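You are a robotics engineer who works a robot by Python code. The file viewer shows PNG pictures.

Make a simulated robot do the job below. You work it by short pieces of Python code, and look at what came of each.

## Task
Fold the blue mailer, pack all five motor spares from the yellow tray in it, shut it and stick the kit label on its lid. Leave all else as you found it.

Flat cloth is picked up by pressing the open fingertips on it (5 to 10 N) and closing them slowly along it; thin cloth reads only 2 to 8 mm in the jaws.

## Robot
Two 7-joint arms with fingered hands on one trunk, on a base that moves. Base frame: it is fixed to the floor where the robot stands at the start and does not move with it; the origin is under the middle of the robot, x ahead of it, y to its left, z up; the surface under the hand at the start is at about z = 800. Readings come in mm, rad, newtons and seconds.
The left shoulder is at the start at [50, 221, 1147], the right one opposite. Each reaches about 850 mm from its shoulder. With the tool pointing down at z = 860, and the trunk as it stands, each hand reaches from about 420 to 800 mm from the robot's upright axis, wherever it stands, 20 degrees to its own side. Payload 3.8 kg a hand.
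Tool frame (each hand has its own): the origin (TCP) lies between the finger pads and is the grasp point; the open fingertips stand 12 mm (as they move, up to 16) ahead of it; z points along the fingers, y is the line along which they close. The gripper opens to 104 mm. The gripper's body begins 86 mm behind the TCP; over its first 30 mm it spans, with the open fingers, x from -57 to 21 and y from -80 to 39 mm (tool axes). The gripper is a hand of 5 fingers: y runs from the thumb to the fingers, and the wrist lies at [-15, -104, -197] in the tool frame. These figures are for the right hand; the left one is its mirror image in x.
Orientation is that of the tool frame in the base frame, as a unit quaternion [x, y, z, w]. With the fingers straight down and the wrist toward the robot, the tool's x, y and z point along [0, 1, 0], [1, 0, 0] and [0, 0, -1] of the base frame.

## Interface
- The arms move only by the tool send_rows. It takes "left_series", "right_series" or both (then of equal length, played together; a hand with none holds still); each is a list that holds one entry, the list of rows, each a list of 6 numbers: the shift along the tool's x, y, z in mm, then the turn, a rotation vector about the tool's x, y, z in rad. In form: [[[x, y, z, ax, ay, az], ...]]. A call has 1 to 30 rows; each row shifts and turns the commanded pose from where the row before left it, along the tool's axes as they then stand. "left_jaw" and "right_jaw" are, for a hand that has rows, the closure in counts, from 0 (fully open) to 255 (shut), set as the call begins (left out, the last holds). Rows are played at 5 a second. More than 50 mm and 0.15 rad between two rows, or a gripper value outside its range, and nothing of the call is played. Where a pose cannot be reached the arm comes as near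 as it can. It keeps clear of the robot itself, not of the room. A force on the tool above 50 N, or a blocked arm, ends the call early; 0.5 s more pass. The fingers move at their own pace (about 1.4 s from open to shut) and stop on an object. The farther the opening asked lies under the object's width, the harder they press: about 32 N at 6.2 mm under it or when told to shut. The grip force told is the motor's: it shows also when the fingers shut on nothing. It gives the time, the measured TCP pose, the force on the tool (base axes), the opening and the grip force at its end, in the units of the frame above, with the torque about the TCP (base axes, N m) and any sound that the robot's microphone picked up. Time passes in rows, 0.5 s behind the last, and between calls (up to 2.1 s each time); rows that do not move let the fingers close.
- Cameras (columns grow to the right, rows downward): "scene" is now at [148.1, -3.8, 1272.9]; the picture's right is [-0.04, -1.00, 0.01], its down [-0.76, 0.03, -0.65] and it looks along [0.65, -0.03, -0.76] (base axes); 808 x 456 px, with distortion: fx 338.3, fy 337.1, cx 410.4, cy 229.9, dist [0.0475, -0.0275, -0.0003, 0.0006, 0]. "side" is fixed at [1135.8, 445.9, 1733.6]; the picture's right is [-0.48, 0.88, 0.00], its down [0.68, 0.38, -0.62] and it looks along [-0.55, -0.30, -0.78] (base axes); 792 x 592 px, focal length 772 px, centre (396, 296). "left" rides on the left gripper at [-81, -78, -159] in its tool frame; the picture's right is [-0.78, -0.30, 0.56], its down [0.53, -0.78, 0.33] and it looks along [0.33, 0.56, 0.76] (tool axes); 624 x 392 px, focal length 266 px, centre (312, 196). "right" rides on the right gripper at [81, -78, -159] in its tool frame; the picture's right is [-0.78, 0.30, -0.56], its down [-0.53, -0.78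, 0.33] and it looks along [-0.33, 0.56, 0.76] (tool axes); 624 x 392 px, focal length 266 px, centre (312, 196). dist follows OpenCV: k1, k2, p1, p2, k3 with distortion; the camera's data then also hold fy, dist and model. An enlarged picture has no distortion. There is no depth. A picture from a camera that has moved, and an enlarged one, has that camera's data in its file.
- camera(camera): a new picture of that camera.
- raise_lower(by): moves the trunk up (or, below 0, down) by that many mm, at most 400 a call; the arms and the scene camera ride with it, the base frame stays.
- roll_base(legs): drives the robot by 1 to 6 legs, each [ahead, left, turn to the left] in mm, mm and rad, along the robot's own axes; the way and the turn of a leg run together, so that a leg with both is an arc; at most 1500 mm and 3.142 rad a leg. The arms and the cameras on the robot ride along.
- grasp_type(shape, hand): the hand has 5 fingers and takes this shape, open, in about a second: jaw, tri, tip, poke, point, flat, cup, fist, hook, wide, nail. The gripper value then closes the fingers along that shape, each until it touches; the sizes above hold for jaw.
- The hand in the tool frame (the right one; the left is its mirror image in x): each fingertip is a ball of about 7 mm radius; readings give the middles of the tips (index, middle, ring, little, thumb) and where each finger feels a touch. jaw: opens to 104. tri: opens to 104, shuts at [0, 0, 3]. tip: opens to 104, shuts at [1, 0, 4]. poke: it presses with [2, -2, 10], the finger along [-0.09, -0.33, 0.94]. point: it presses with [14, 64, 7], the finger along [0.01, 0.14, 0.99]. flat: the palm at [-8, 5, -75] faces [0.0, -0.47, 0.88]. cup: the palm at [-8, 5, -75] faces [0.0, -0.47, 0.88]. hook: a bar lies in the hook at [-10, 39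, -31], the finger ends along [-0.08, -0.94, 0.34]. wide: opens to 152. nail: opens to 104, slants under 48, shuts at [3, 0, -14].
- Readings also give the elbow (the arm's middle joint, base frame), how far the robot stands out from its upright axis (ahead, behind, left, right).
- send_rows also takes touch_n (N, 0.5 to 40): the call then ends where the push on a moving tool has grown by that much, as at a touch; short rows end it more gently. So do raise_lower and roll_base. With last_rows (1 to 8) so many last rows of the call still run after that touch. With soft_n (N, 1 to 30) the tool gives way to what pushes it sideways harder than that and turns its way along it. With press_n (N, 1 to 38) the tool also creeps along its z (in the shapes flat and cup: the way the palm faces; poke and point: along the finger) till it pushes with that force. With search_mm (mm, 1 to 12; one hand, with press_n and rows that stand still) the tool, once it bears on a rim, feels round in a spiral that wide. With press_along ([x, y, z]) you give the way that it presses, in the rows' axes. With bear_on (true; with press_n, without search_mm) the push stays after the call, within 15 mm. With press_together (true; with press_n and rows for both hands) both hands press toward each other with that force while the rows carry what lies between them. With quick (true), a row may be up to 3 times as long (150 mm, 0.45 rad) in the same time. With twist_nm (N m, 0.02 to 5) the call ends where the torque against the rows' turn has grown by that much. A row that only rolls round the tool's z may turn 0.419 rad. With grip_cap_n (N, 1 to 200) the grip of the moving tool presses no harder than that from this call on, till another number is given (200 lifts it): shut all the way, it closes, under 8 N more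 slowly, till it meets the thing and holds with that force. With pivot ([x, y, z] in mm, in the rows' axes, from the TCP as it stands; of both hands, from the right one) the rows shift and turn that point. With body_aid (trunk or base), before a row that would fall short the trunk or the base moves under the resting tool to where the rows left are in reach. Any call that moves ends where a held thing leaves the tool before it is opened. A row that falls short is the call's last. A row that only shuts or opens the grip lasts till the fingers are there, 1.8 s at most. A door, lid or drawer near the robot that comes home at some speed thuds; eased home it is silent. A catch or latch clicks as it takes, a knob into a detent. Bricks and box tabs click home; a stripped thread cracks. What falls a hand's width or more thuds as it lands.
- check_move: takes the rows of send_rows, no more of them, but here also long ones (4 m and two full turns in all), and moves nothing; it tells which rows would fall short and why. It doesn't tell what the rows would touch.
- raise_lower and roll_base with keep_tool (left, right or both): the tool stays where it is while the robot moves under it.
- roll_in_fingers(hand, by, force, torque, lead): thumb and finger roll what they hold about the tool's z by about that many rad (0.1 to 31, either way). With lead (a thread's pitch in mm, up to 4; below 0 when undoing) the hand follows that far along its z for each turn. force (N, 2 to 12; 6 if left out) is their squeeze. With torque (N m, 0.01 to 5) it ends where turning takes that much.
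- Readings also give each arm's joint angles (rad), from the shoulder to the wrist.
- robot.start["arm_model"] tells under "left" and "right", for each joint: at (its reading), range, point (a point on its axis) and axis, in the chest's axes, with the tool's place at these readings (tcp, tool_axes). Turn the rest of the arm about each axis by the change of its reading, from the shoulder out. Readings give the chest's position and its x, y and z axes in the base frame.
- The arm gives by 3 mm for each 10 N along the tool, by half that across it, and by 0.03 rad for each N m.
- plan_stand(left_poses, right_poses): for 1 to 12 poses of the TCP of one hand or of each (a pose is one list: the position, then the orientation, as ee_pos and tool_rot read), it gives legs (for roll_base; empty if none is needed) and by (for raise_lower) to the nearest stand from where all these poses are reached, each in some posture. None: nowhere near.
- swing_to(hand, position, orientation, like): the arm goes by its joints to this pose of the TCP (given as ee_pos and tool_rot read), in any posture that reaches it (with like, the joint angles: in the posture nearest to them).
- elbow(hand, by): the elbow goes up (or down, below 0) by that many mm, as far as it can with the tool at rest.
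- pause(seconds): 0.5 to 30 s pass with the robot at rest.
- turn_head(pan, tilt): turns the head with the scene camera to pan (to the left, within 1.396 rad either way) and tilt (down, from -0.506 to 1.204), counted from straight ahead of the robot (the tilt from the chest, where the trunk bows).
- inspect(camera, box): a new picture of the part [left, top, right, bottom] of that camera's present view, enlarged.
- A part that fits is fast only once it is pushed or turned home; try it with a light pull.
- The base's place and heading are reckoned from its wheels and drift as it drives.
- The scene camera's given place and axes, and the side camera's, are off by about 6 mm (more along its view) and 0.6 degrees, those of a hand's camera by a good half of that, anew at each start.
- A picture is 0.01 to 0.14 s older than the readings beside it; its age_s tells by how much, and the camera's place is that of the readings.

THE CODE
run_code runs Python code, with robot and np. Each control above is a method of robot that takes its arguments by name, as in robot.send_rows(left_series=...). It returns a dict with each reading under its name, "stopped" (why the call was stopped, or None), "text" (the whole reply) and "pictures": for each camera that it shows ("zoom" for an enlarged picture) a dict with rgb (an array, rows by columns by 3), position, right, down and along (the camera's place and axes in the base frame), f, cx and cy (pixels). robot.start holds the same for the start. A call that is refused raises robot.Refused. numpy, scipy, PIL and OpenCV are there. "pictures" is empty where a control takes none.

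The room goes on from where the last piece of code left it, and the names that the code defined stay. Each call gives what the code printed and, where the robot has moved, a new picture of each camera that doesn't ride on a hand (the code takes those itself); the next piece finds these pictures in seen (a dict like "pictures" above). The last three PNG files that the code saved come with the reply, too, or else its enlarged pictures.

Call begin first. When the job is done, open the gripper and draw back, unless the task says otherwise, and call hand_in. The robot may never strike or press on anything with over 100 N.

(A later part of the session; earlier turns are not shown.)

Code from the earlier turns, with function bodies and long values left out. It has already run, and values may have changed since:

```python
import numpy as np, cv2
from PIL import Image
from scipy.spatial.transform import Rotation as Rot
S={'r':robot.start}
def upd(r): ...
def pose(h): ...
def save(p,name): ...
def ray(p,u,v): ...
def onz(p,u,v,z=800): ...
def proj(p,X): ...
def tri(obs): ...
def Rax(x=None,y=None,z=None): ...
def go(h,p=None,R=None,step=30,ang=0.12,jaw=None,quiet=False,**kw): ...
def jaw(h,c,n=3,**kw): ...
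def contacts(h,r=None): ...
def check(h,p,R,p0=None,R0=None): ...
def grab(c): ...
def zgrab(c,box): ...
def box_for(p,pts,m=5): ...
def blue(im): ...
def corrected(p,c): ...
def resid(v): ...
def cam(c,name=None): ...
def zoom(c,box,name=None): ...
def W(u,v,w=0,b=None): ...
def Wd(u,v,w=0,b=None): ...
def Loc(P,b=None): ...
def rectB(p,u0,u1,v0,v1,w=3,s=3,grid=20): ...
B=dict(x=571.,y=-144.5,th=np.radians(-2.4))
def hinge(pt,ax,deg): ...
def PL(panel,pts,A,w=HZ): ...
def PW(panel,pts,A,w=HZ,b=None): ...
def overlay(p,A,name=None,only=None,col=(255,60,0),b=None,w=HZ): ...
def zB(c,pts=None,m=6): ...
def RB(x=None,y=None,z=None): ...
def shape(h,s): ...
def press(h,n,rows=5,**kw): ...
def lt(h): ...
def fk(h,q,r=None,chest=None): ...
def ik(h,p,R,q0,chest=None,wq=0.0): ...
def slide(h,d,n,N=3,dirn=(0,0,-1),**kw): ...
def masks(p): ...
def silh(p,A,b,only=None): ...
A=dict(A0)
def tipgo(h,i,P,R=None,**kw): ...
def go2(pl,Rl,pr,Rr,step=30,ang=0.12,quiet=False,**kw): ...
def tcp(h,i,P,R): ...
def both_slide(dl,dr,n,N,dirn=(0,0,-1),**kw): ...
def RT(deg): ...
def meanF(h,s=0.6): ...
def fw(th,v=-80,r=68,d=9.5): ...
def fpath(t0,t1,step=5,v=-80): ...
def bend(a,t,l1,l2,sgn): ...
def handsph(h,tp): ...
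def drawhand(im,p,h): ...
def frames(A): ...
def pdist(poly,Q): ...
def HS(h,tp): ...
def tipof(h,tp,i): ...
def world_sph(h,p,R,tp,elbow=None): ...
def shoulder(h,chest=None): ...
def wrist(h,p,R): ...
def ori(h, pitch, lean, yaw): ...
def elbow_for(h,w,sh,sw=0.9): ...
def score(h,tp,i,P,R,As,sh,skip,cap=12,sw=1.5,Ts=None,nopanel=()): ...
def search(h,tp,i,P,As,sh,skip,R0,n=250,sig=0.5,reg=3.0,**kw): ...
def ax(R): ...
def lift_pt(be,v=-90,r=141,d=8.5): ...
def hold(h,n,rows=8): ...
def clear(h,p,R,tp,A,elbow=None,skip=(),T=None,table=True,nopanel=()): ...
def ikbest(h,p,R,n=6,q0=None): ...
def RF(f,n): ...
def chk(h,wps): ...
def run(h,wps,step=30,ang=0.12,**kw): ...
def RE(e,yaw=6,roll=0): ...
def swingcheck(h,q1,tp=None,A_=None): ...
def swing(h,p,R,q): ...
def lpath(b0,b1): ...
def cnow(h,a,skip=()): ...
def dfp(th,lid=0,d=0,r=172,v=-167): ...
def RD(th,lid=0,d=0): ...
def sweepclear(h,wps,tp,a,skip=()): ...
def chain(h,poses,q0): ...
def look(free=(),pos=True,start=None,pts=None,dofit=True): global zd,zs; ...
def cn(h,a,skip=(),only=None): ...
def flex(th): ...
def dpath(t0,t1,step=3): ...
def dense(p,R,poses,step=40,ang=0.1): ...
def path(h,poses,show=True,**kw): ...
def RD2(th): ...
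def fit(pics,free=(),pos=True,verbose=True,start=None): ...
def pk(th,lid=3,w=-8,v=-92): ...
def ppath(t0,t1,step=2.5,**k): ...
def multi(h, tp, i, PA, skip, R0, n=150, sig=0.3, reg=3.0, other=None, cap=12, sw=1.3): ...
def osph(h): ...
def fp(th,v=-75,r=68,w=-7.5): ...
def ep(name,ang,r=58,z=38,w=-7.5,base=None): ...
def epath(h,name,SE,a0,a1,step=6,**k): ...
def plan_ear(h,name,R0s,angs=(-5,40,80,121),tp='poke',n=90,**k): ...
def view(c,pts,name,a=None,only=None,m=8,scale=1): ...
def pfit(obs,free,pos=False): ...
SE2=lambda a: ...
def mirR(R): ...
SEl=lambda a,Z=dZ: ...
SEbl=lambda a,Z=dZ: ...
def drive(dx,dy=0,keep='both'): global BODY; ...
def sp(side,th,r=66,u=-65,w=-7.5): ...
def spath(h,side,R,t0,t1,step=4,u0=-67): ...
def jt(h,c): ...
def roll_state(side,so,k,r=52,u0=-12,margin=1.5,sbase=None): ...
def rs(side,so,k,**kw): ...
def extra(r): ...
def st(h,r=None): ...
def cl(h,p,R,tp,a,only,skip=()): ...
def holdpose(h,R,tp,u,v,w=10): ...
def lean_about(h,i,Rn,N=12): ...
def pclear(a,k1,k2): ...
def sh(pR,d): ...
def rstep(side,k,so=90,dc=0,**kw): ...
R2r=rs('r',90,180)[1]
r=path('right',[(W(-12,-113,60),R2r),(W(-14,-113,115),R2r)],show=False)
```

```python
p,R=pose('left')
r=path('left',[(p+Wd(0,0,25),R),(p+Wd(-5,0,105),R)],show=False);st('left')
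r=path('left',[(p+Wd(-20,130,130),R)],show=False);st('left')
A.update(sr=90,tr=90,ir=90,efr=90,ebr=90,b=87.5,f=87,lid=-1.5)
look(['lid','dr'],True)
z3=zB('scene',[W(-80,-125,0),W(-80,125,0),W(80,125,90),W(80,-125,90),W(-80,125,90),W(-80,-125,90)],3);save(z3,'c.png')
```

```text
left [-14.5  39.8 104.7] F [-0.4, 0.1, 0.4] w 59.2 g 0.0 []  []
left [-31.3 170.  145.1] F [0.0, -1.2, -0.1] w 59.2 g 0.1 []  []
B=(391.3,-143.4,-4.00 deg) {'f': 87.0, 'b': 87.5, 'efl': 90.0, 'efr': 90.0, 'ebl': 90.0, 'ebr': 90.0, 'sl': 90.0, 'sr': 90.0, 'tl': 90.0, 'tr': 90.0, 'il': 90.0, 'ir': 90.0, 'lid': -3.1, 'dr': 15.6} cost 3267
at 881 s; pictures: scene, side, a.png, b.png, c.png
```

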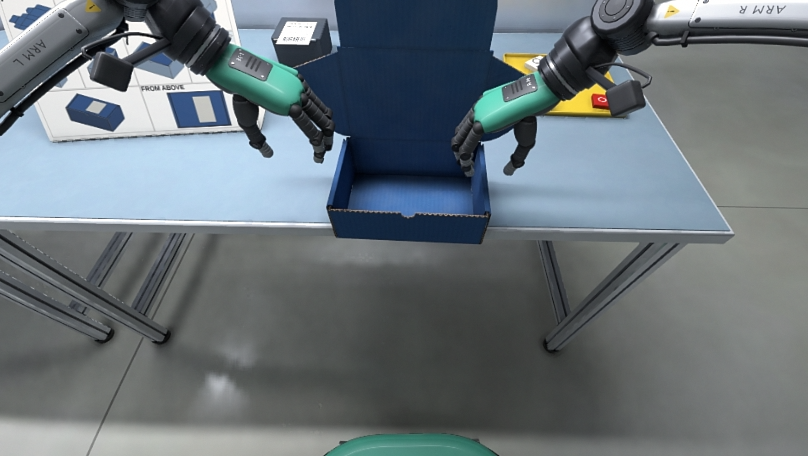

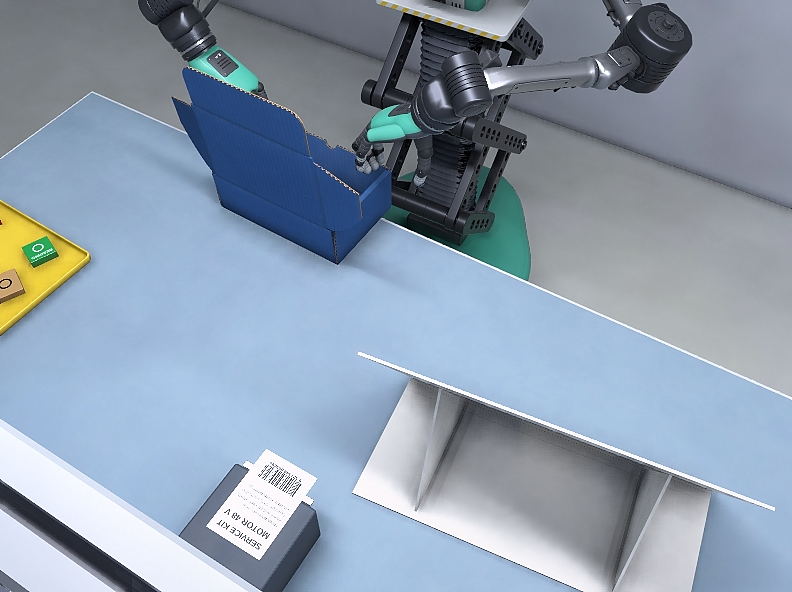

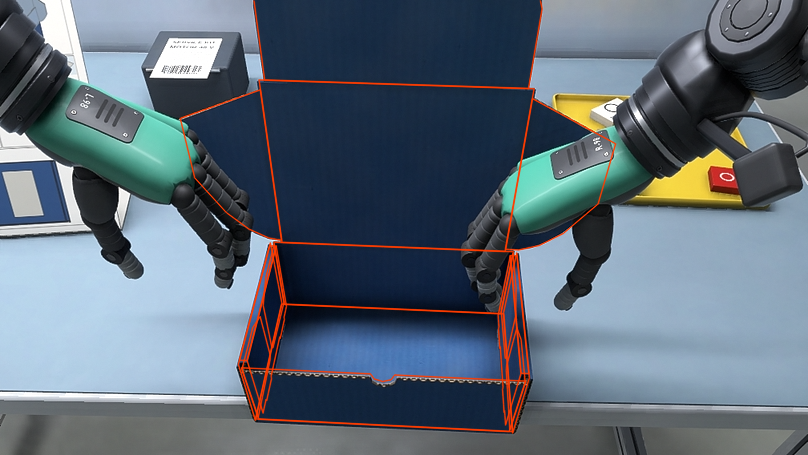

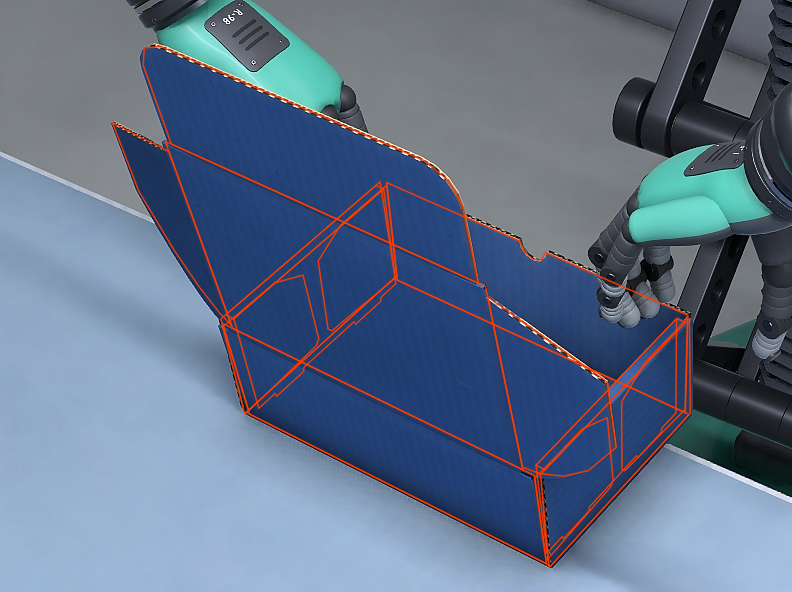

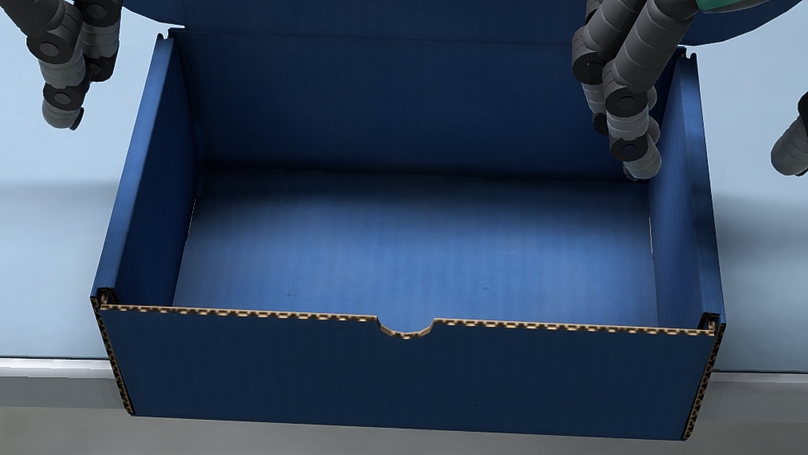

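```python
drive(50,0,'both')
RLp=rs('l',90,180)[1];RRp=rs('r',90,180)[1]
print(sweepclear('left',[(W(-14,117,120),RLp),(W(-14,117,55),RLp)],jt('left',150),A),sweepclear('right',[(W(-14,-117,120),RRp),(W(-14,-117,55),RRp)],jt('right',150),A))
r=path('left',[(W(-14,117,125),RLp)],show=False,left_jaw=150);r=path('left',[(W(-14,117,55),RLp)],show=False);st('left')
r=path('right',[(W(-14,-117,120),RRp),(W(-14,-117,55),RRp)],show=False);st('right')
r=upd(robot.send_rows(left_series=[[[0]*6]*6],right_series=[[[0]*6]*6],left_jaw=255,right_jaw=255,grip_cap_n=8));st('left');st('right')
```

```text
[-100.8, -141.3, 0.003] None
(15.9, 'sl', 't4', [-14.0, 117.0, 71.0]) (15.9, 'sr', 't4', [-14.0, -117.0, 71.0])
left [-14.  120.6  54.8] F [-0.1, -0.3, 0.0] w 43.7 g 0.0 []  []
right [ -16.  -116.6   55.4] F [0.4, 0.4, -0.9] w 42.7 g 0.1 []  []
left [-13.8 120.4  55.1] F [0.0, -1.8, 0.3] w 7.8 g 7.8 [0, 1, 2, 3, 4]  []
right [ -14.9 -115.7   55.7] F [0.1, 1.1, -0.1] w 5.7 g 8.1 [0, 1, 2, 3, 4]  []
at 890 s; pictures: scene, side
```

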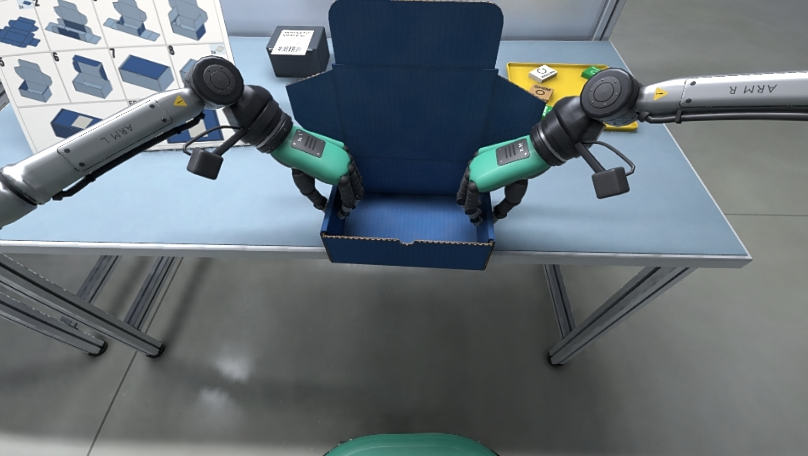

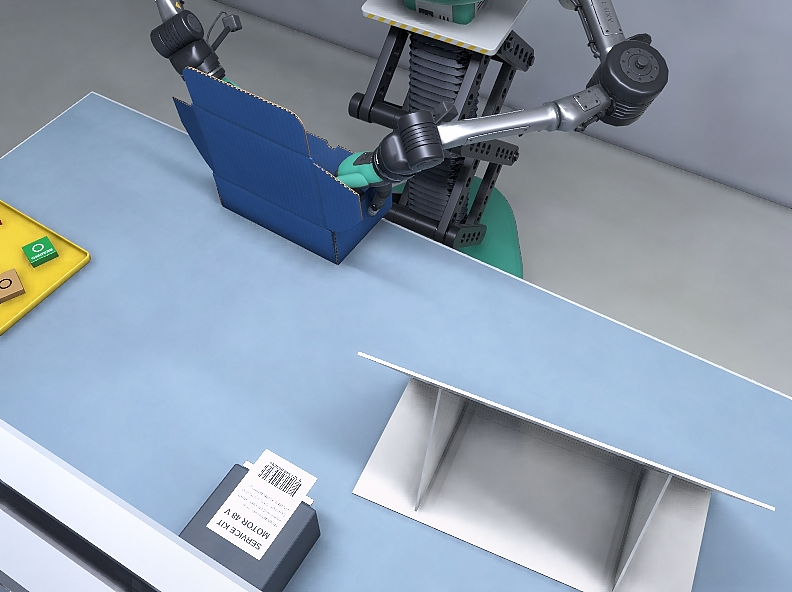

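```python
def movebox(x,y,th,dz=1.5,step=12):
    dR=Rot.from_rotvec([0,0,th-B['th']]);c0=np.array([B['x'],B['y'],0]);c1=np.array([x,y,0]);o=[]
    for h in('left','right'):
        p,R=pose(h);o+=[c1+dR.apply(p-c0)+[0,0,dz],dR*R]
    r=go2(*o,step=step,quiet=True);B.update(x=x,y=y,th=th);st('left');st('right')
movebox(460,-170,0.0)
pl,Rl=pose('left');pr,Rr=pose('right')
go2(pl-[0,0,1.5],Rl,pr-[0,0,1.5],Rr,quiet=True)
r=upd(robot.send_rows(left_series=[[[0]*6]*4],right_series=[[[0]*6]*4],left_jaw=150,right_jaw=150));st('left');st('right')
go2(pl+[0,0,75],Rl,pr+[0,0,75],Rr,quiet=True)
go2(pl+[-100,150,140],Rl,pr+[-100,-130,140],Rr,quiet=True)
look(['lid','dr'],True)
```

```text
left [-12.5 119.9  55.6] F [-0.5, -1.0, 0.2] w 7.7 g 7.8 [0, 1, 2, 3, 4]  []
right [ -16.  -117.1   59.7] F [-0.3, 0.4, -0.8] w 4.3 g 8.4 [0, 1, 2, 3, 4]  []
left [-12.7 118.9  54.9] F [-0.3, -0.6, 0.4] w 40.4 g 0.0 []  []
right [ -15.6 -117.5   57.4] F [0.5, -0.7, 0.9] w 40.3 g 0.1 []  []
B=(461.4,-169.6,-0.29 deg) {'f': 87.0, 'b': 87.5, 'efl': 90.0, 'efr': 90.0, 'ebl': 90.0, 'ebr': 90.0, 'sl': 90.0, 'sr': 90.0, 'tl': 90.0, 'tr': 90.0, 'il': 90.0, 'ir': 90.0, 'lid': -3.1, 'dr': 15.6} cost 1147
at 898 s; pictures: scene, side, a.png, b.png
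```

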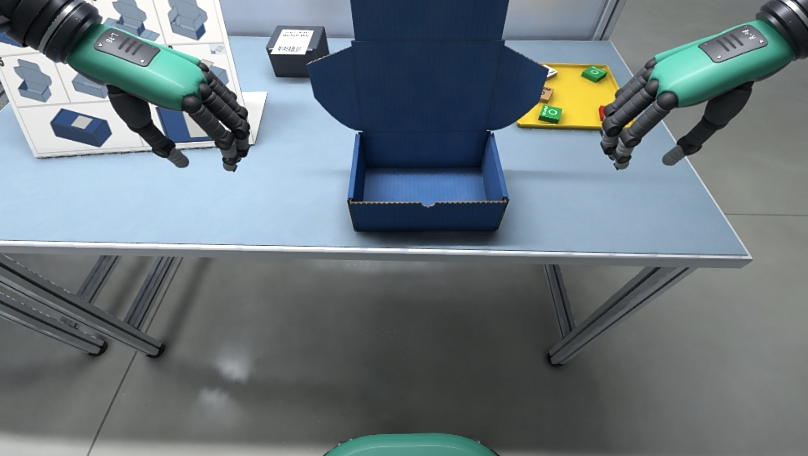

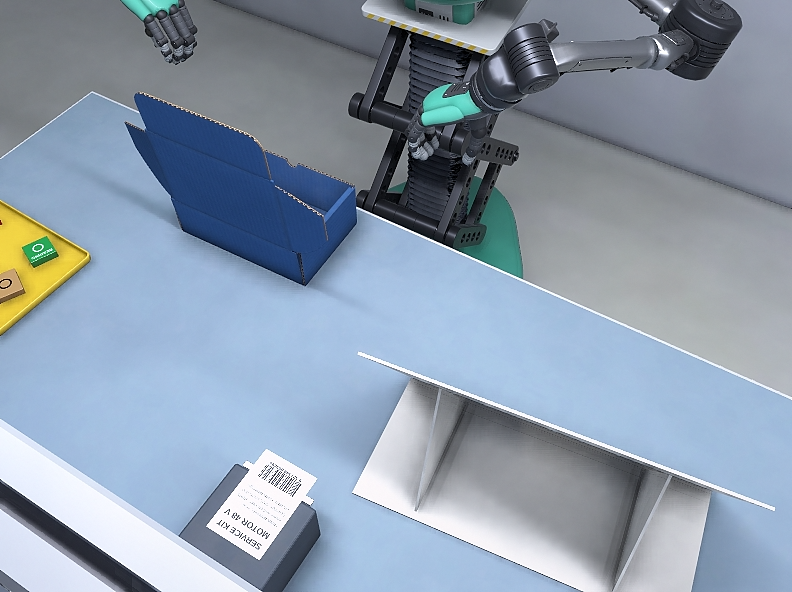

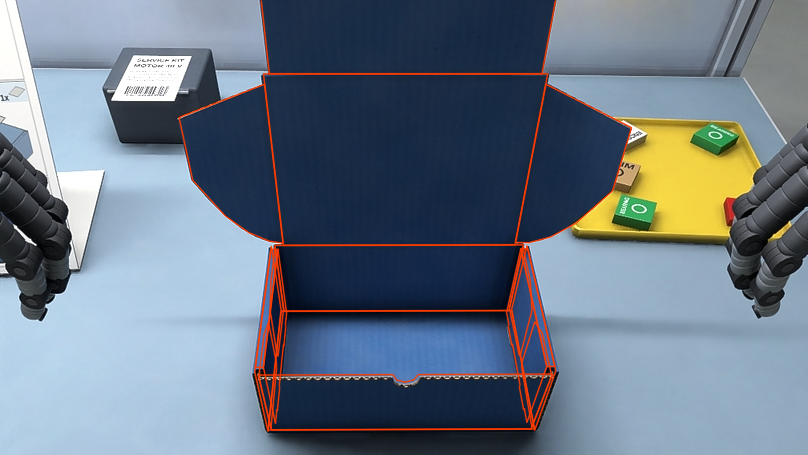

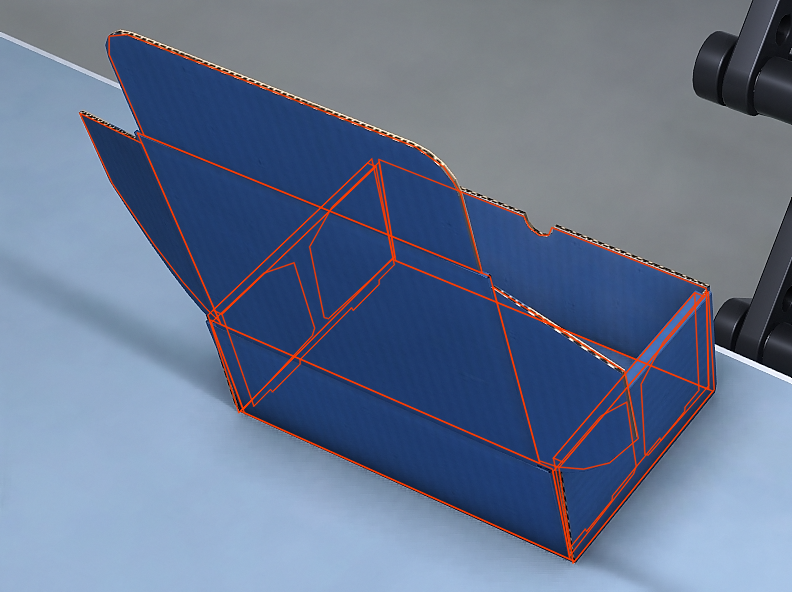

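```python
pl,Rl=pose('left');pr,Rr=pose('right')
go2([230,130,1020],Rl,[230,-470,1020],Rr,quiet=True);st('left');st('right')
drive(100,-180,None)
r=upd(robot.turn_head(pan=-0.3,tilt=0.65))
TR=[(640,-370,800),(630,-660,800),(910,-390,830),(900,-670,830)]
zt=zB('scene',[np.array(t,float) for t in TR],4);save(zt,'a.png')
zt2=zoom('side',[0,190,110,340],'b.png')
print(r['stands out'],r['chest position'])
```

```text
left [-236.6  300.5  220.7] F [-1.3, 0.0, -0.2] w 40.4 g 0.0 []  []
right [-230.3 -302.4  223.1] F [-1.3, 0.3, 0.0] w 40.3 g 0.1 []  []
[3.8, -316.0, 0.001] None
[390.0, 365.0, 582.0, 576.0] [17.3, -316.1, 1149.2]
at 903 s; pictures: scene, side, a.png, b.png
```

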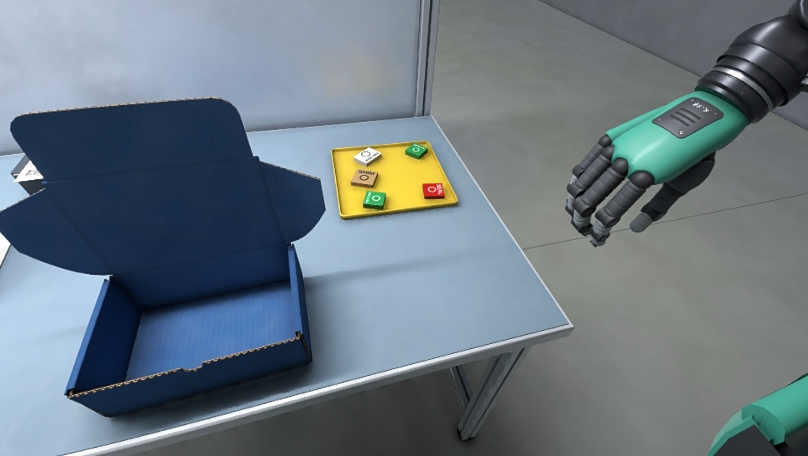

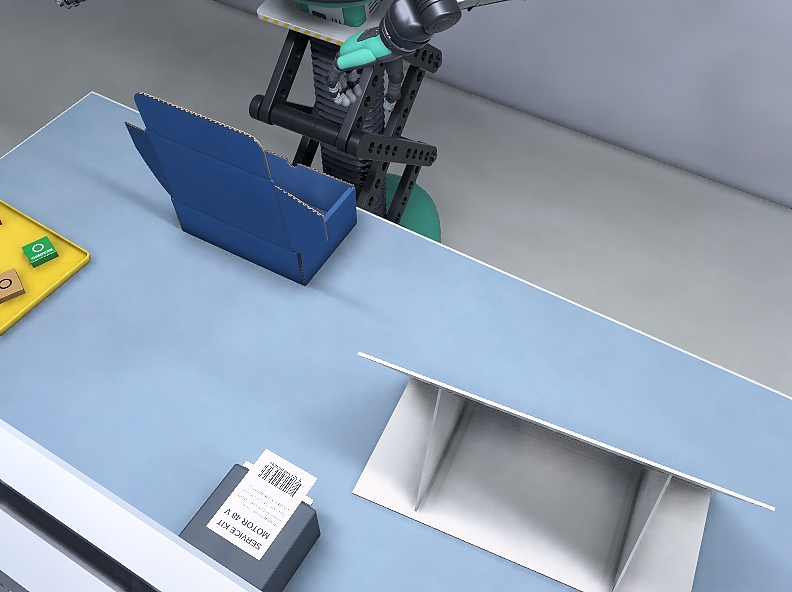

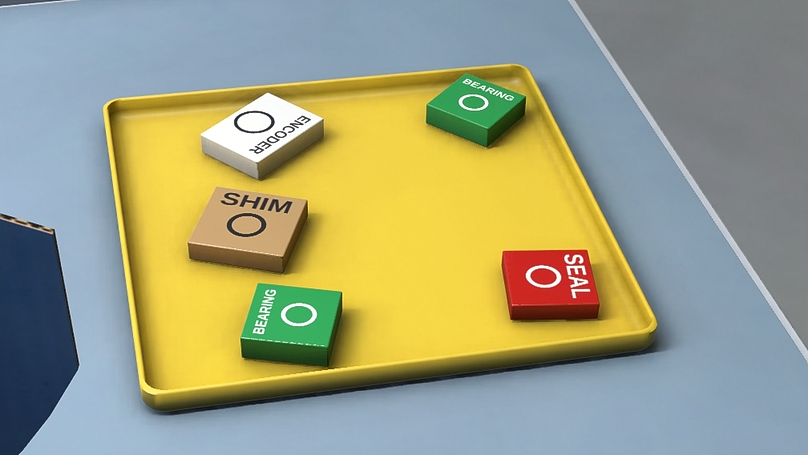

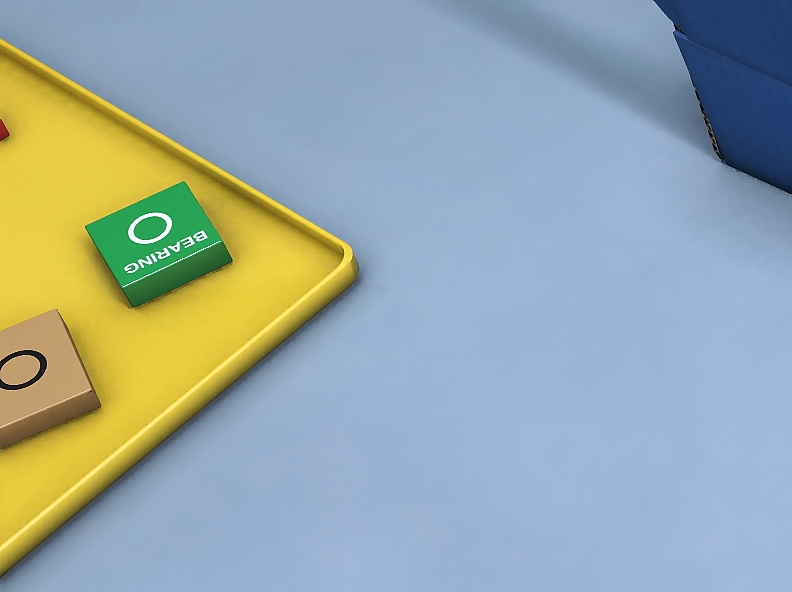

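```python
IT={'g1':[(257,283),(342,291),(329,347),(241,338)],'shim':[(217,186),(308,201),(284,258),(189,242)],'enc':[(268,93),(324,119),(257,164),(201,136)],'g2':[(466,73),(526,97),(488,130),(427,106)],'red':[(502,251),(588,250),(600,304),(511,306)]}
BOT={'g1':(2,(328,367)),'shim':(2,(283,274)),'enc':(2,(258,180)),'g2':(2,(487,147)),'red':(3,(511,322))}
for a_,b_ in zip(IT['g1'],[(120,285),(85,226),(186,181),(221,241)]): print(tri([(zt,*a_),(zt2,*b_)]) if 1 else '')
print(tri([(zt,242,358),(zt2,232,263)]))
```

```text
(array([ 716.89321785, -444.37915319,  817.56381653]), array([1., 1.]))
(array([ 700.25952263, -482.24797784,  816.85076874]), array([0., 0.]))
(array([ 661.91469737, -465.49345962,  816.37311913]), array([0.5, 0.5]))
(array([ 679.48938569, -427.93421231,  816.41125077]), array([0.3, 0.3]))
(array([ 679.8317687 , -427.70399662,  803.49199259]), array([0.3, 0.3]))
at 903 s; pictures: none, as the robot has not moved
```

```python
ITEM={}
for k,c in IT.items():
    i,uv=BOT[k];Pb=onz(zt,*uv,803.5);o,d=ray(zt,*c[i]);t=((Pb-o)[:2]@d[:2])/(d[:2]@d[:2]);h=(o+d*t)[2]
    P=np.array([onz(zt,*q,h) for q in c]);e1=(P[1]-P[0]+P[2]-P[3])/2;e2=(P[0]-P[3]+P[1]-P[2])/2
    a1=np.degrees(np.arctan2(e1[1],e1[0]));a2=np.degrees(np.arctan2(e2[1],e2[0]))
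    ang=((a1+90)+a2)/2
    ITEM[k]=dict(c=P.mean(0),ang=ang,d=np.linalg.norm(e2),w=np.linalg.norm(e1),P=P)
    print(k,P.mean(0).round(1),'along',round(np.linalg.norm(e2),1),round(a2,1),'across',round(np.linalg.norm(e1),1),round(a1+90,1))
TRAY=np.array([onz(zt,*q,812) for q in[(104,100),(523,64),(660,327),(143,396)]]);print(TRAY.round())
import matplotlib
```

```text
g1 [ 690.2 -455.   816.1] along 41.7 -23.1 across 41.9 -23.4
shim [ 771.1 -451.7  813.7] along 49.8 -27.9 across 50.0 -29.8
enc [ 853.8 -477.4  813.9] along 56.9 -53.4 across 41.5 -54.3
g2 [ 849.6 -601.9  814.7] along 43.0 -49.6 across 41.5 -51.3
red [ 688.3 -587.   813.7] along 43.5 -13.5 across 44.4 -13.1
[[ 905. -397.  812.]
 [ 886. -644.  812.]
 [ 640. -627.  812.]
 [ 656. -377.  812.]]
Traceback (most recent call last):
  File "code142", line 10, in <module>
    import matplotlib
ModuleNotFoundError: No module named 'matplotlib'
at 903 s; pictures: none, as the robot has not moved
```

```python
r=shape('right','tri');print(r['right_fingertips'],r['right_width'])
for c in (90,130,160):
    r=jaw('right',c,4,grip_cap_n=200);print(c,r['right_fingertips'],r['right_width'])
r=jaw('right',100,3)
print(S['r']['right_joint angles'])
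z=zoom('scene',[520,20,808,280],'a.png')
```

```text
[[7.8, 56.4, 3.7], [-9.4, 59.0, 3.8], [-25.2, -6.8, -53.3], [-35.9, -10.0, -55.7], [0.1, -59.2, 2.1]] 94.6
90 [[7.8, 41.4, 4.1], [-9.3, 40.5, 4.2], [-25.3, -7.2, -56.4], [-35.7, -8.5, -61.2], [-0.7, -41.7, 3.4]] 67.5
130 [[7.3, 32.9, 4.4], [-8.5, 32.7, 4.3], [-25.3, -7.2, -56.4], [-37.5, -9.2, -61.3], [0.6, -33.0, 3.7]] 51.2
160 [[8.3, 27.7, 3.7], [-8.7, 26.9, 4.3], [-25.3, -7.5, -54.4], [-38.1, -9.6, -61.3], [0.0, -27.5, 2.4]] 37.1
[2.354, 1.751, -1.913, 2.061, -0.925, 1.621, 2.025]
at 911 s; pictures: scene, side, a.png
```

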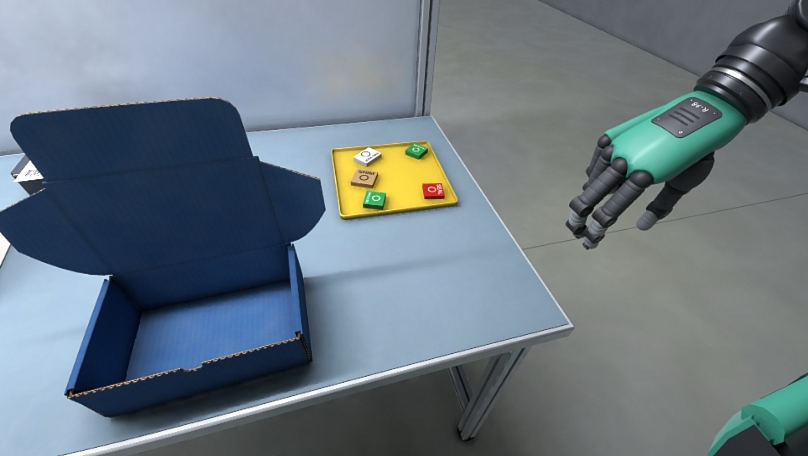

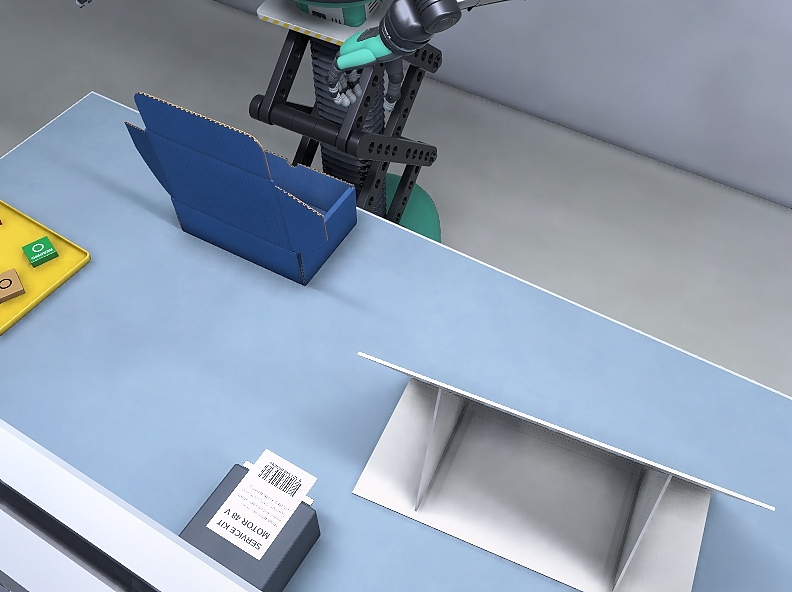

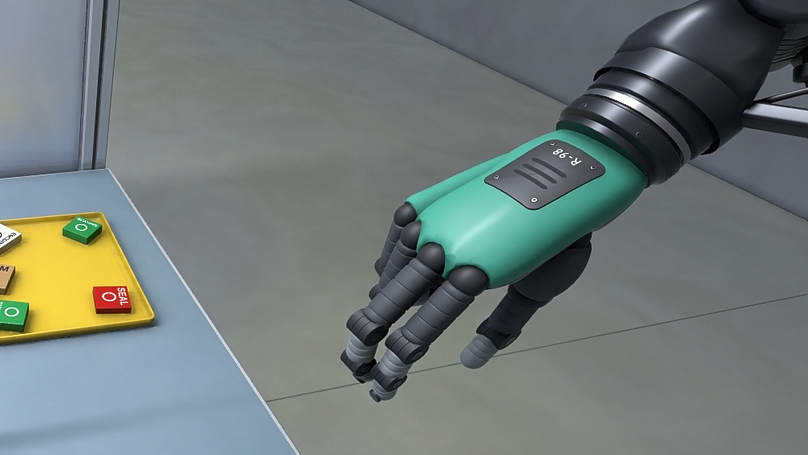

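```python
def RG(a,pitch=0,lean=0):
    a=np.radians(a);R=Rax(y=[np.cos(a),np.sin(a),0],z=[0,0,-1])
    return R*Rot.from_rotvec([0,-np.radians(lean),0])*Rot.from_rotvec([np.radians(-pitch),0,0])
def ps7(p,R): return [float(x) for x in list(p)+list(R.as_quat())]
print(shoulder('right'),ax(RG(0,10,0)),ax(RG(90,0,10)))
for nm,p,R in [('g2 40',(850,-602,815),RG(40)),('g2 -50',(850,-602,815),RG(-50)),('enc 36',(854,-477,815),RG(36)),('shim -29',(771,-452,815),RG(-29)),('shim 61',(771,-452,815),RG(61)),('g1',(690,-455,815),RG(67)),('red',(688,-587,815),RG(-13))]:
    r=robot.plan_stand(right_poses=[ps7(p,R),ps7(np.array(p)+[0,0,60],R)]);print(nm,round(np.linalg.norm(wrist('right',np.array(p,float),R)-shoulder('right'))),r['text'].split('\n')[0][:200],r.get('legs'),r.get('by'))
```

```text
[  57.16095 -537.10466 1143.63741] x[-0.0, 1.0, 0.0] y[0.98, 0.0, 0.17] z[0.17, 0.0, -0.98] x[-0.98, -0.0, -0.17] y[-0.0, 1.0, 0.0] z[0.17, 0.0, -0.98]
g2 40 749 legs: [[150.0, -75.0, 0.0], [0.0, 0.0, 0.262]] [[150.0, -75.0, 0.0], [0.0, 0.0, 0.262]] -100.0
g2 -50 727 legs: [[150.0, 0.0, 0.0], [0.0, 0.0, 0.262]] [[150.0, 0.0, 0.0], [0.0, 0.0, 0.262]] -100.0
enc 36 734 legs: [[150.0, 0.0, 0.0], [0.0, 0.0, 0.262]] [[150.0, 0.0, 0.0], [0.0, 0.0, 0.262]] -100.0
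shim -29 641 legs: [[150.0, 0.0, 0.0]] [[150.0, 0.0, 0.0]] 0.0
shim 61 689 legs: [[150.0, 0.0, 0.0]] [[150.0, 0.0, 0.0]] -100.0
g1 620 legs: [[75.0, 0.0, 0.0]] [[75.0, 0.0, 0.0]] -100.0
red 544 legs: [] [] -100.0
at 911 s; pictures: scene, side
```

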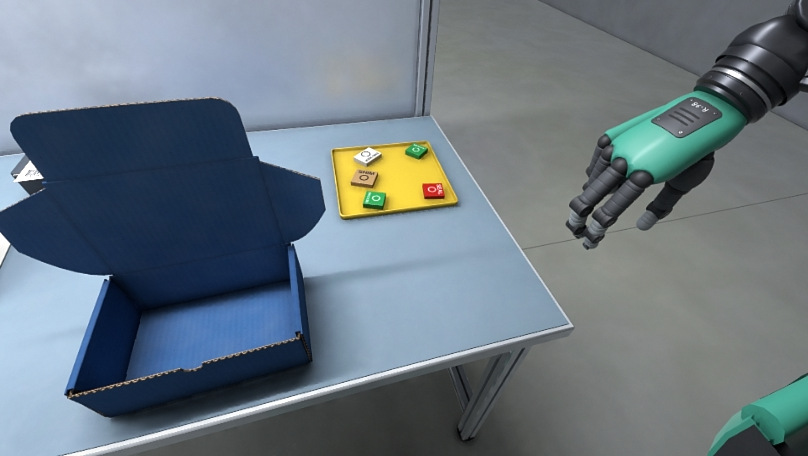

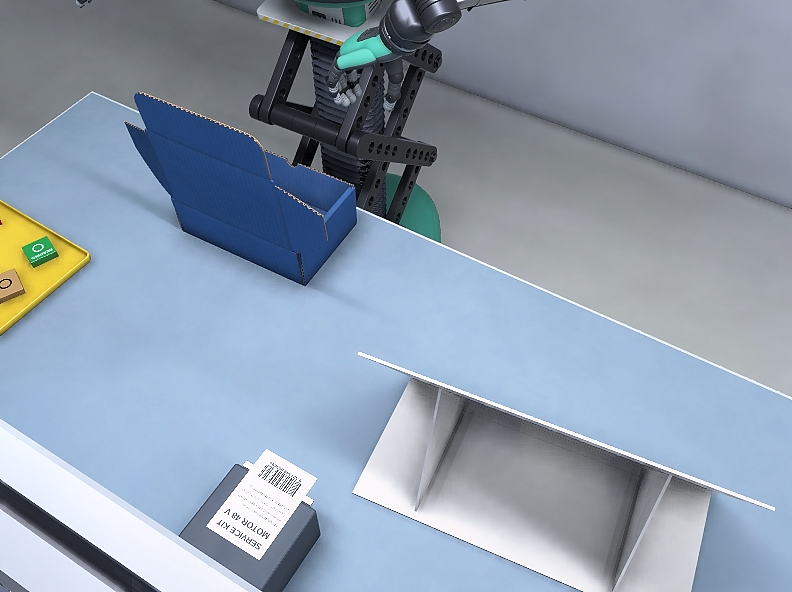

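```python
sc=cam('side')
def trirel(obs):
    return tri([(dict(sc,position=np.array(sc['position'])-[bx,by,0]),u,v) for (bx,by),u,v in obs])
b0=(-100.8,-141.3);b1=(3.8,-316)
print('upper pivot',trirel([(b0,357,107),(b1,259,108)]))
print('platform corner',trirel([(b0,362,14),(b1,258,14)]))
print('rear link end',trirel([(b0,512,153),(b1,432,155)]))
zz=zoom('side',[220,0,480,260],'a.png')
r=upd(robot.turn_head(pan=0,tilt=1.2));z=cam('scene','b.png');z=cam('right','c.png')
```

```text
upper pivot (array([ 129.44923637, -119.67804182,  719.99725382]), array([1.3, 1.3]))
platform corner (array([  62.18393443, -139.98558905,  892.41340796]), array([2., 2.]))
rear link end (array([-221.2457189 ,  116.22916195,  423.93758959]), array([0., 0.]))
at 912 s; pictures: scene, side, a.png, b.png, c.png
```

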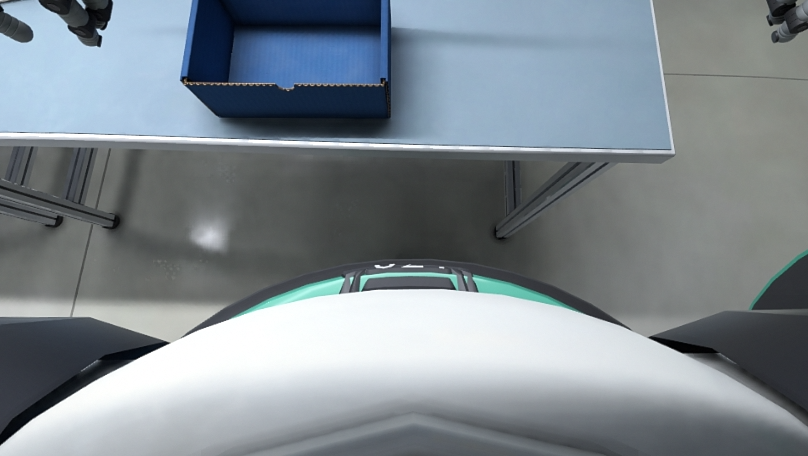

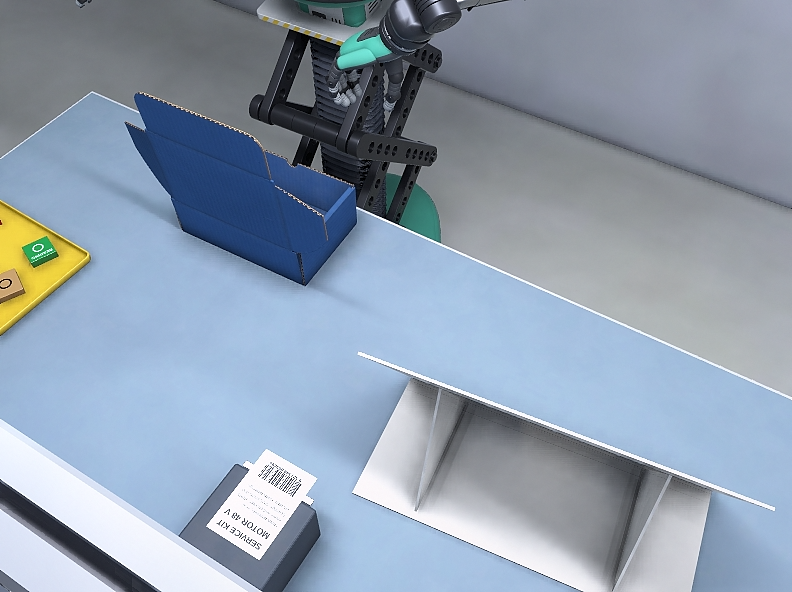

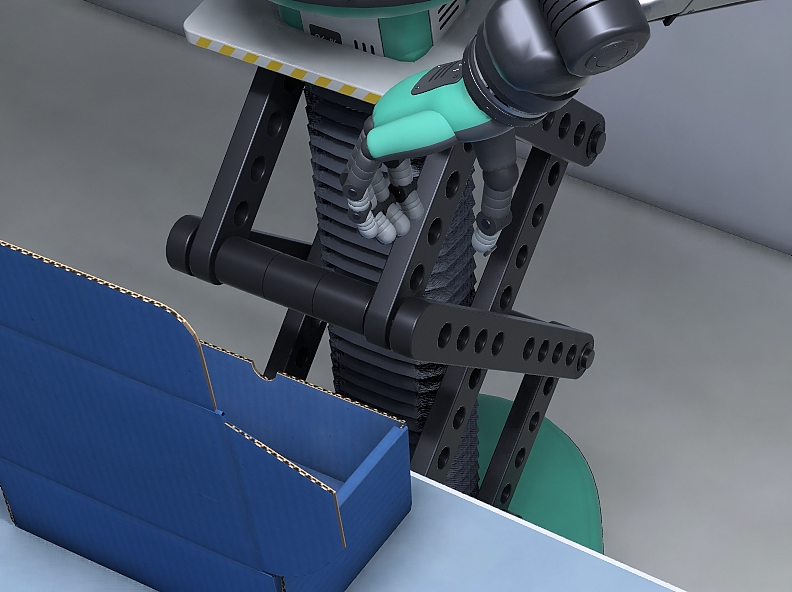

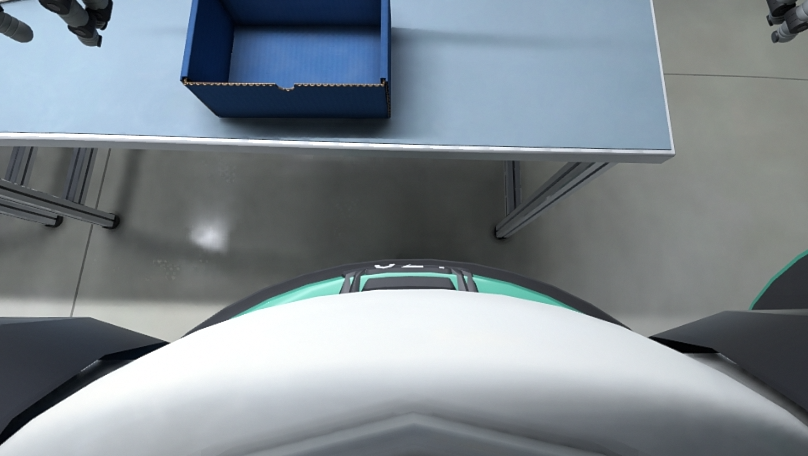

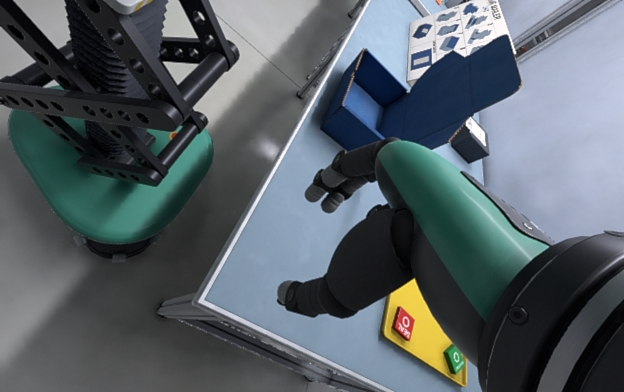

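```python
bx,by=S['r']['robot x, y, heading'][:2]
for nm,uv,zz_ in [('wheel out',(115,261),40),('wheel f',(152,243),50),('wheel b',(78,243),50),('shell',(120,244),130),('shell',(165,229),130),('shell',(195,190),130),('shell',(213,150),130),('shell',(75,232),130),('shell',(10,130),130),('leg foot',(163,312),10),('table corner',(197,303),800)]:
    print(nm,(onz(z,*uv,zz_)-[bx,by,0]).round())
z=zoom('right',[0,60,260,330],'c.png')
```

```text
wheel out [ 149. -274.   40.]
wheel f [ 213. -172.   50.]
wheel b [  30. -270.   50.]
shell [ 138. -234.  130.]
shell [ 224. -128.  130.]
shell [232.  58. 130.]
shell [200. 263. 130.]
shell [  20. -256.  130.]
shell [-294.  -72.  130.]
leg foot [ 376. -360.   10.]
table corner [ 321. -375.  800.]
at 912 s; pictures: c.png
```

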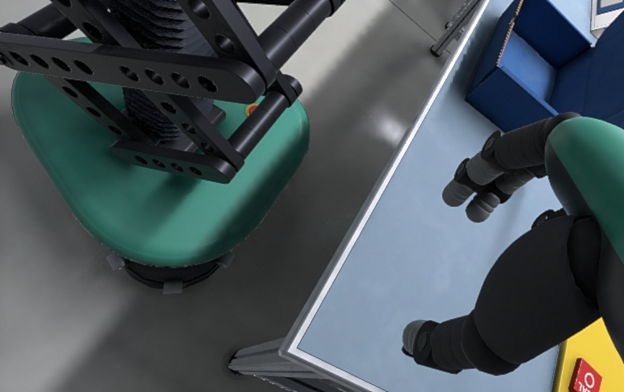

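```python
def goto(x,y,th,keep=None):
    bx,by,h=S['r']['robot x, y, heading'];d=np.array([x-bx,y-by]);c,s=np.cos(h),np.sin(h);l=[c*d[0]+s*d[1],-s*d[0]+c*d[1]]
    legs=[[float(l[0]),float(l[1]),0.0]] if np.hypot(*l)>3 else []
    if abs(th-h)>0.02: legs.append([0.0,0.0,float(th-h)])
    if not legs: return
    r=upd(robot.roll_base(legs=legs,**({'keep_tool':keep} if keep else {})));extra(r);print('base',r['robot x, y, heading'],r['stopped']);return r
pl,Rl=pose('left');r=go('left',[250,70,1060],Rl,quiet=True)
pr,Rr=pose('right');r=go('right',[380,-640,1040],RG(60),quiet=True);st('right')
r=upd(robot.raise_lower(by=-60));print(r['chest position'],r['chest axes'][0]);st('left');st('right')
r=upd(robot.turn_head(pan=-0.45,tilt=0.75))
goto(4,-316,0.26);goto(130,-316,0.26)
print(shoulder('right'),pose('right')[0],pose('left')[0],S['r']['right_joint angles'])
z=cam('right','c.png')
```

```text
right [ -78.8 -470.6  240.2] F [0.1, 1.0, -0.5] w 62.5 g 0.0 []  []
[39.8, -317.6, 1086.2] [0.9745, 0.0024, -0.2244]
left [-212.9  238.7  201.9] F [-0.4, -0.6, 0.1] w 40.2 g 0.1 []  []
right [ -79.3 -470.8  181.8] F [0.1, 0.2, 0.1] w 62.7 g 0.1 []  []
base [6.7, -316.6, 0.259] None
base [132.3, -317.2, 0.262] None
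[ 258.2336  -510.57454 1076.33815] [ 574.3 -533.   980.2] [267.8 118.8 999.6] [1.285, 1.901, -0.819, 2.168, -0.86, 1.204, 2.388]
at 922 s; pictures: scene, side, c.png
```

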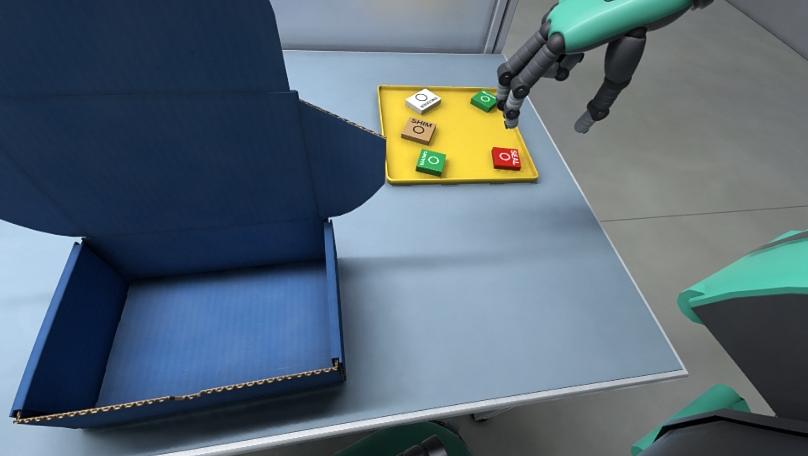

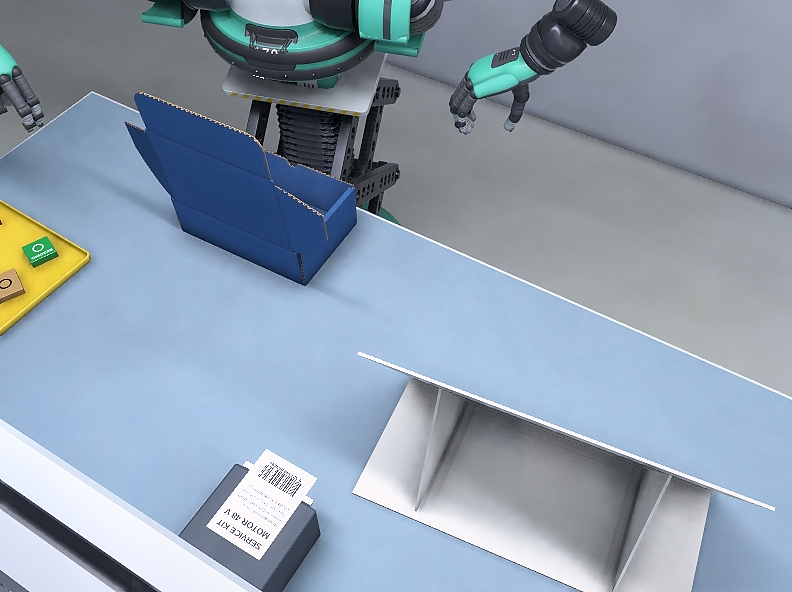

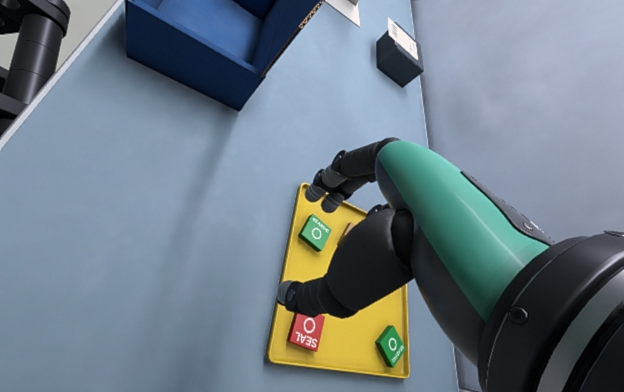

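```python
ZF=803.5
SZ={'g1':(42,42,13),'shim':(50,50,10.5),'enc':(57,42,10.5),'g2':(42,42,13),'red':(44,44,10.5)}
for k in ITEM: ITEM[k].update(x=ITEM[k]['c'][0],y=ITEM[k]['c'][1],d=SZ[k][0],w=SZ[k][1],h=SZ[k][2],z=ZF)
def icorn(it):
    a=np.radians(it['ang']);e=np.array([np.cos(a),np.sin(a),0]);f=np.array([-e[1],e[0],0]);c=np.array([it['x'],it['y'],it['z']])
    Q=np.array([c+s*e*it['d']/2+t*f*it['w']/2 for s,t in((1,1),(1,-1),(-1,-1),(-1,1))]);return np.vstack([Q+[0,0,it['h']],Q])
def idraw(p,keys,name=None,extra_pts=None):
    im=p['rgb'].copy()
    for k in keys:
        q=(proj(p,icorn(ITEM[k]))*16).astype(np.int32)
        cv2.polylines(im,[q[:4]],True,(255,0,255),1,cv2.LINE_AA,4);cv2.polylines(im,[cv2.convexHull(q)],True,(0,0,255),1,cv2.LINE_AA,4)
    if extra_pts is not None:
        for q in proj(p,np.array(extra_pts)): cv2.circle(im,tuple(int(x) for x in q),2,(0,255,255),-1)
    if name: Image.fromarray(im).save(name)
    return im
def notyellow(p):
    x=p['rgb'].astype(np.float32)+1;R_,G_,B_=x[...,0],x[...,1],x[...,2]
    yel=(B_/G_<0.55)&(G_/R_>0.76)&(G_/R_<1.05)
    return cv2.GaussianBlur((~yel).astype(np.float32),(0,0),0.8)
def ifit(k,pics,free=('x','y','ang'),verbose=True):
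    it=dict(ITEM[k]);data=[]
    for p in pics:
        m=notyellow(p);big=dict(it,d=it['d']+14,w=it['w']+14,h=it['h']+2)
        v=np.zeros(m.shape,np.uint8);cv2.fillConvexPoly(v,cv2.convexHull((proj(p,icorn(big))*16).astype(np.int32)),1,cv2.LINE_8,4)
        x=p['rgb'].astype(int);dark=(x.max(2)-x.min(2)<18)&(x.max(2)<150)
        if k=='enc': dark=(x.max(2)<70)
        v[cv2.dilate(cv2.morphologyEx(dark.astype(np.uint8),cv2.MORPH_OPEN,np.ones((7,7))),np.ones((7,7)))>0]=0
        data.append((p,m,v,1.0/max(v.sum(),1)))
    def cost(it):
        c=0
        for p,m,v,wt in data:
            s=np.zeros(m.shape,np.uint8);cv2.fillConvexPoly(s,cv2.convexHull((proj(p,icorn(it))*16).astype(np.int32)),255,cv2.LINE_AA,4)
            c+=float((np.abs(s/255.-m)*v).sum())*wt
        return c
    c=cost(it)
    for stp in(2,1,0.4,0.15):
        for _ in range(8):
            imp=False
            for n in free:
                for s in(1,-1):
                    while True:
                        j=dict(it);j[n]+=s*stp;cj=cost(j)
                        if cj<c-1e-7: it,c,imp=j,cj,True
                        else: break
            if not imp: break
    ITEM[k].update(it)
    if verbose: print(k,{n:round(float(it[n]),1) for n in('x','y','ang','d','w','h')},'cost',round(c/len(pics),3))
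r=go('right',[640,-600,1010],RG(40),quiet=True)
zt3=zB('scene',[np.array(t,float) for t in TR],4)
for k in ITEM: ifit(k,[zt3],('x','y','ang'))
idraw(zt3,ITEM,'a.png')
zh=zB('right',[np.array(t,float) for t in TR],4);idraw(zh,ITEM,'b.png')
```

```text
g1 {'x': 690.8, 'y': -456.0, 'ang': -23.5, 'd': 42.0, 'w': 42.0, 'h': 13.0} cost 0.021
shim {'x': 772.0, 'y': -452.4, 'ang': -27.3, 'd': 50.0, 'w': 50.0, 'h': 10.5} cost 0.032
enc {'x': 855.4, 'y': -478.4, 'ang': -53.9, 'd': 57.0, 'w': 42.0, 'h': 10.5} cost 0.05
g2 {'x': 849.2, 'y': -602.7, 'ang': -49.4, 'd': 42.0, 'w': 42.0, 'h': 13.0} cost 0.048
red {'x': 689.3, 'y': -588.6, 'ang': -13.9, 'd': 44.0, 'w': 44.0, 'h': 10.5} cost 0.024
at 923 s; pictures: scene, side, a.png, b.png
```

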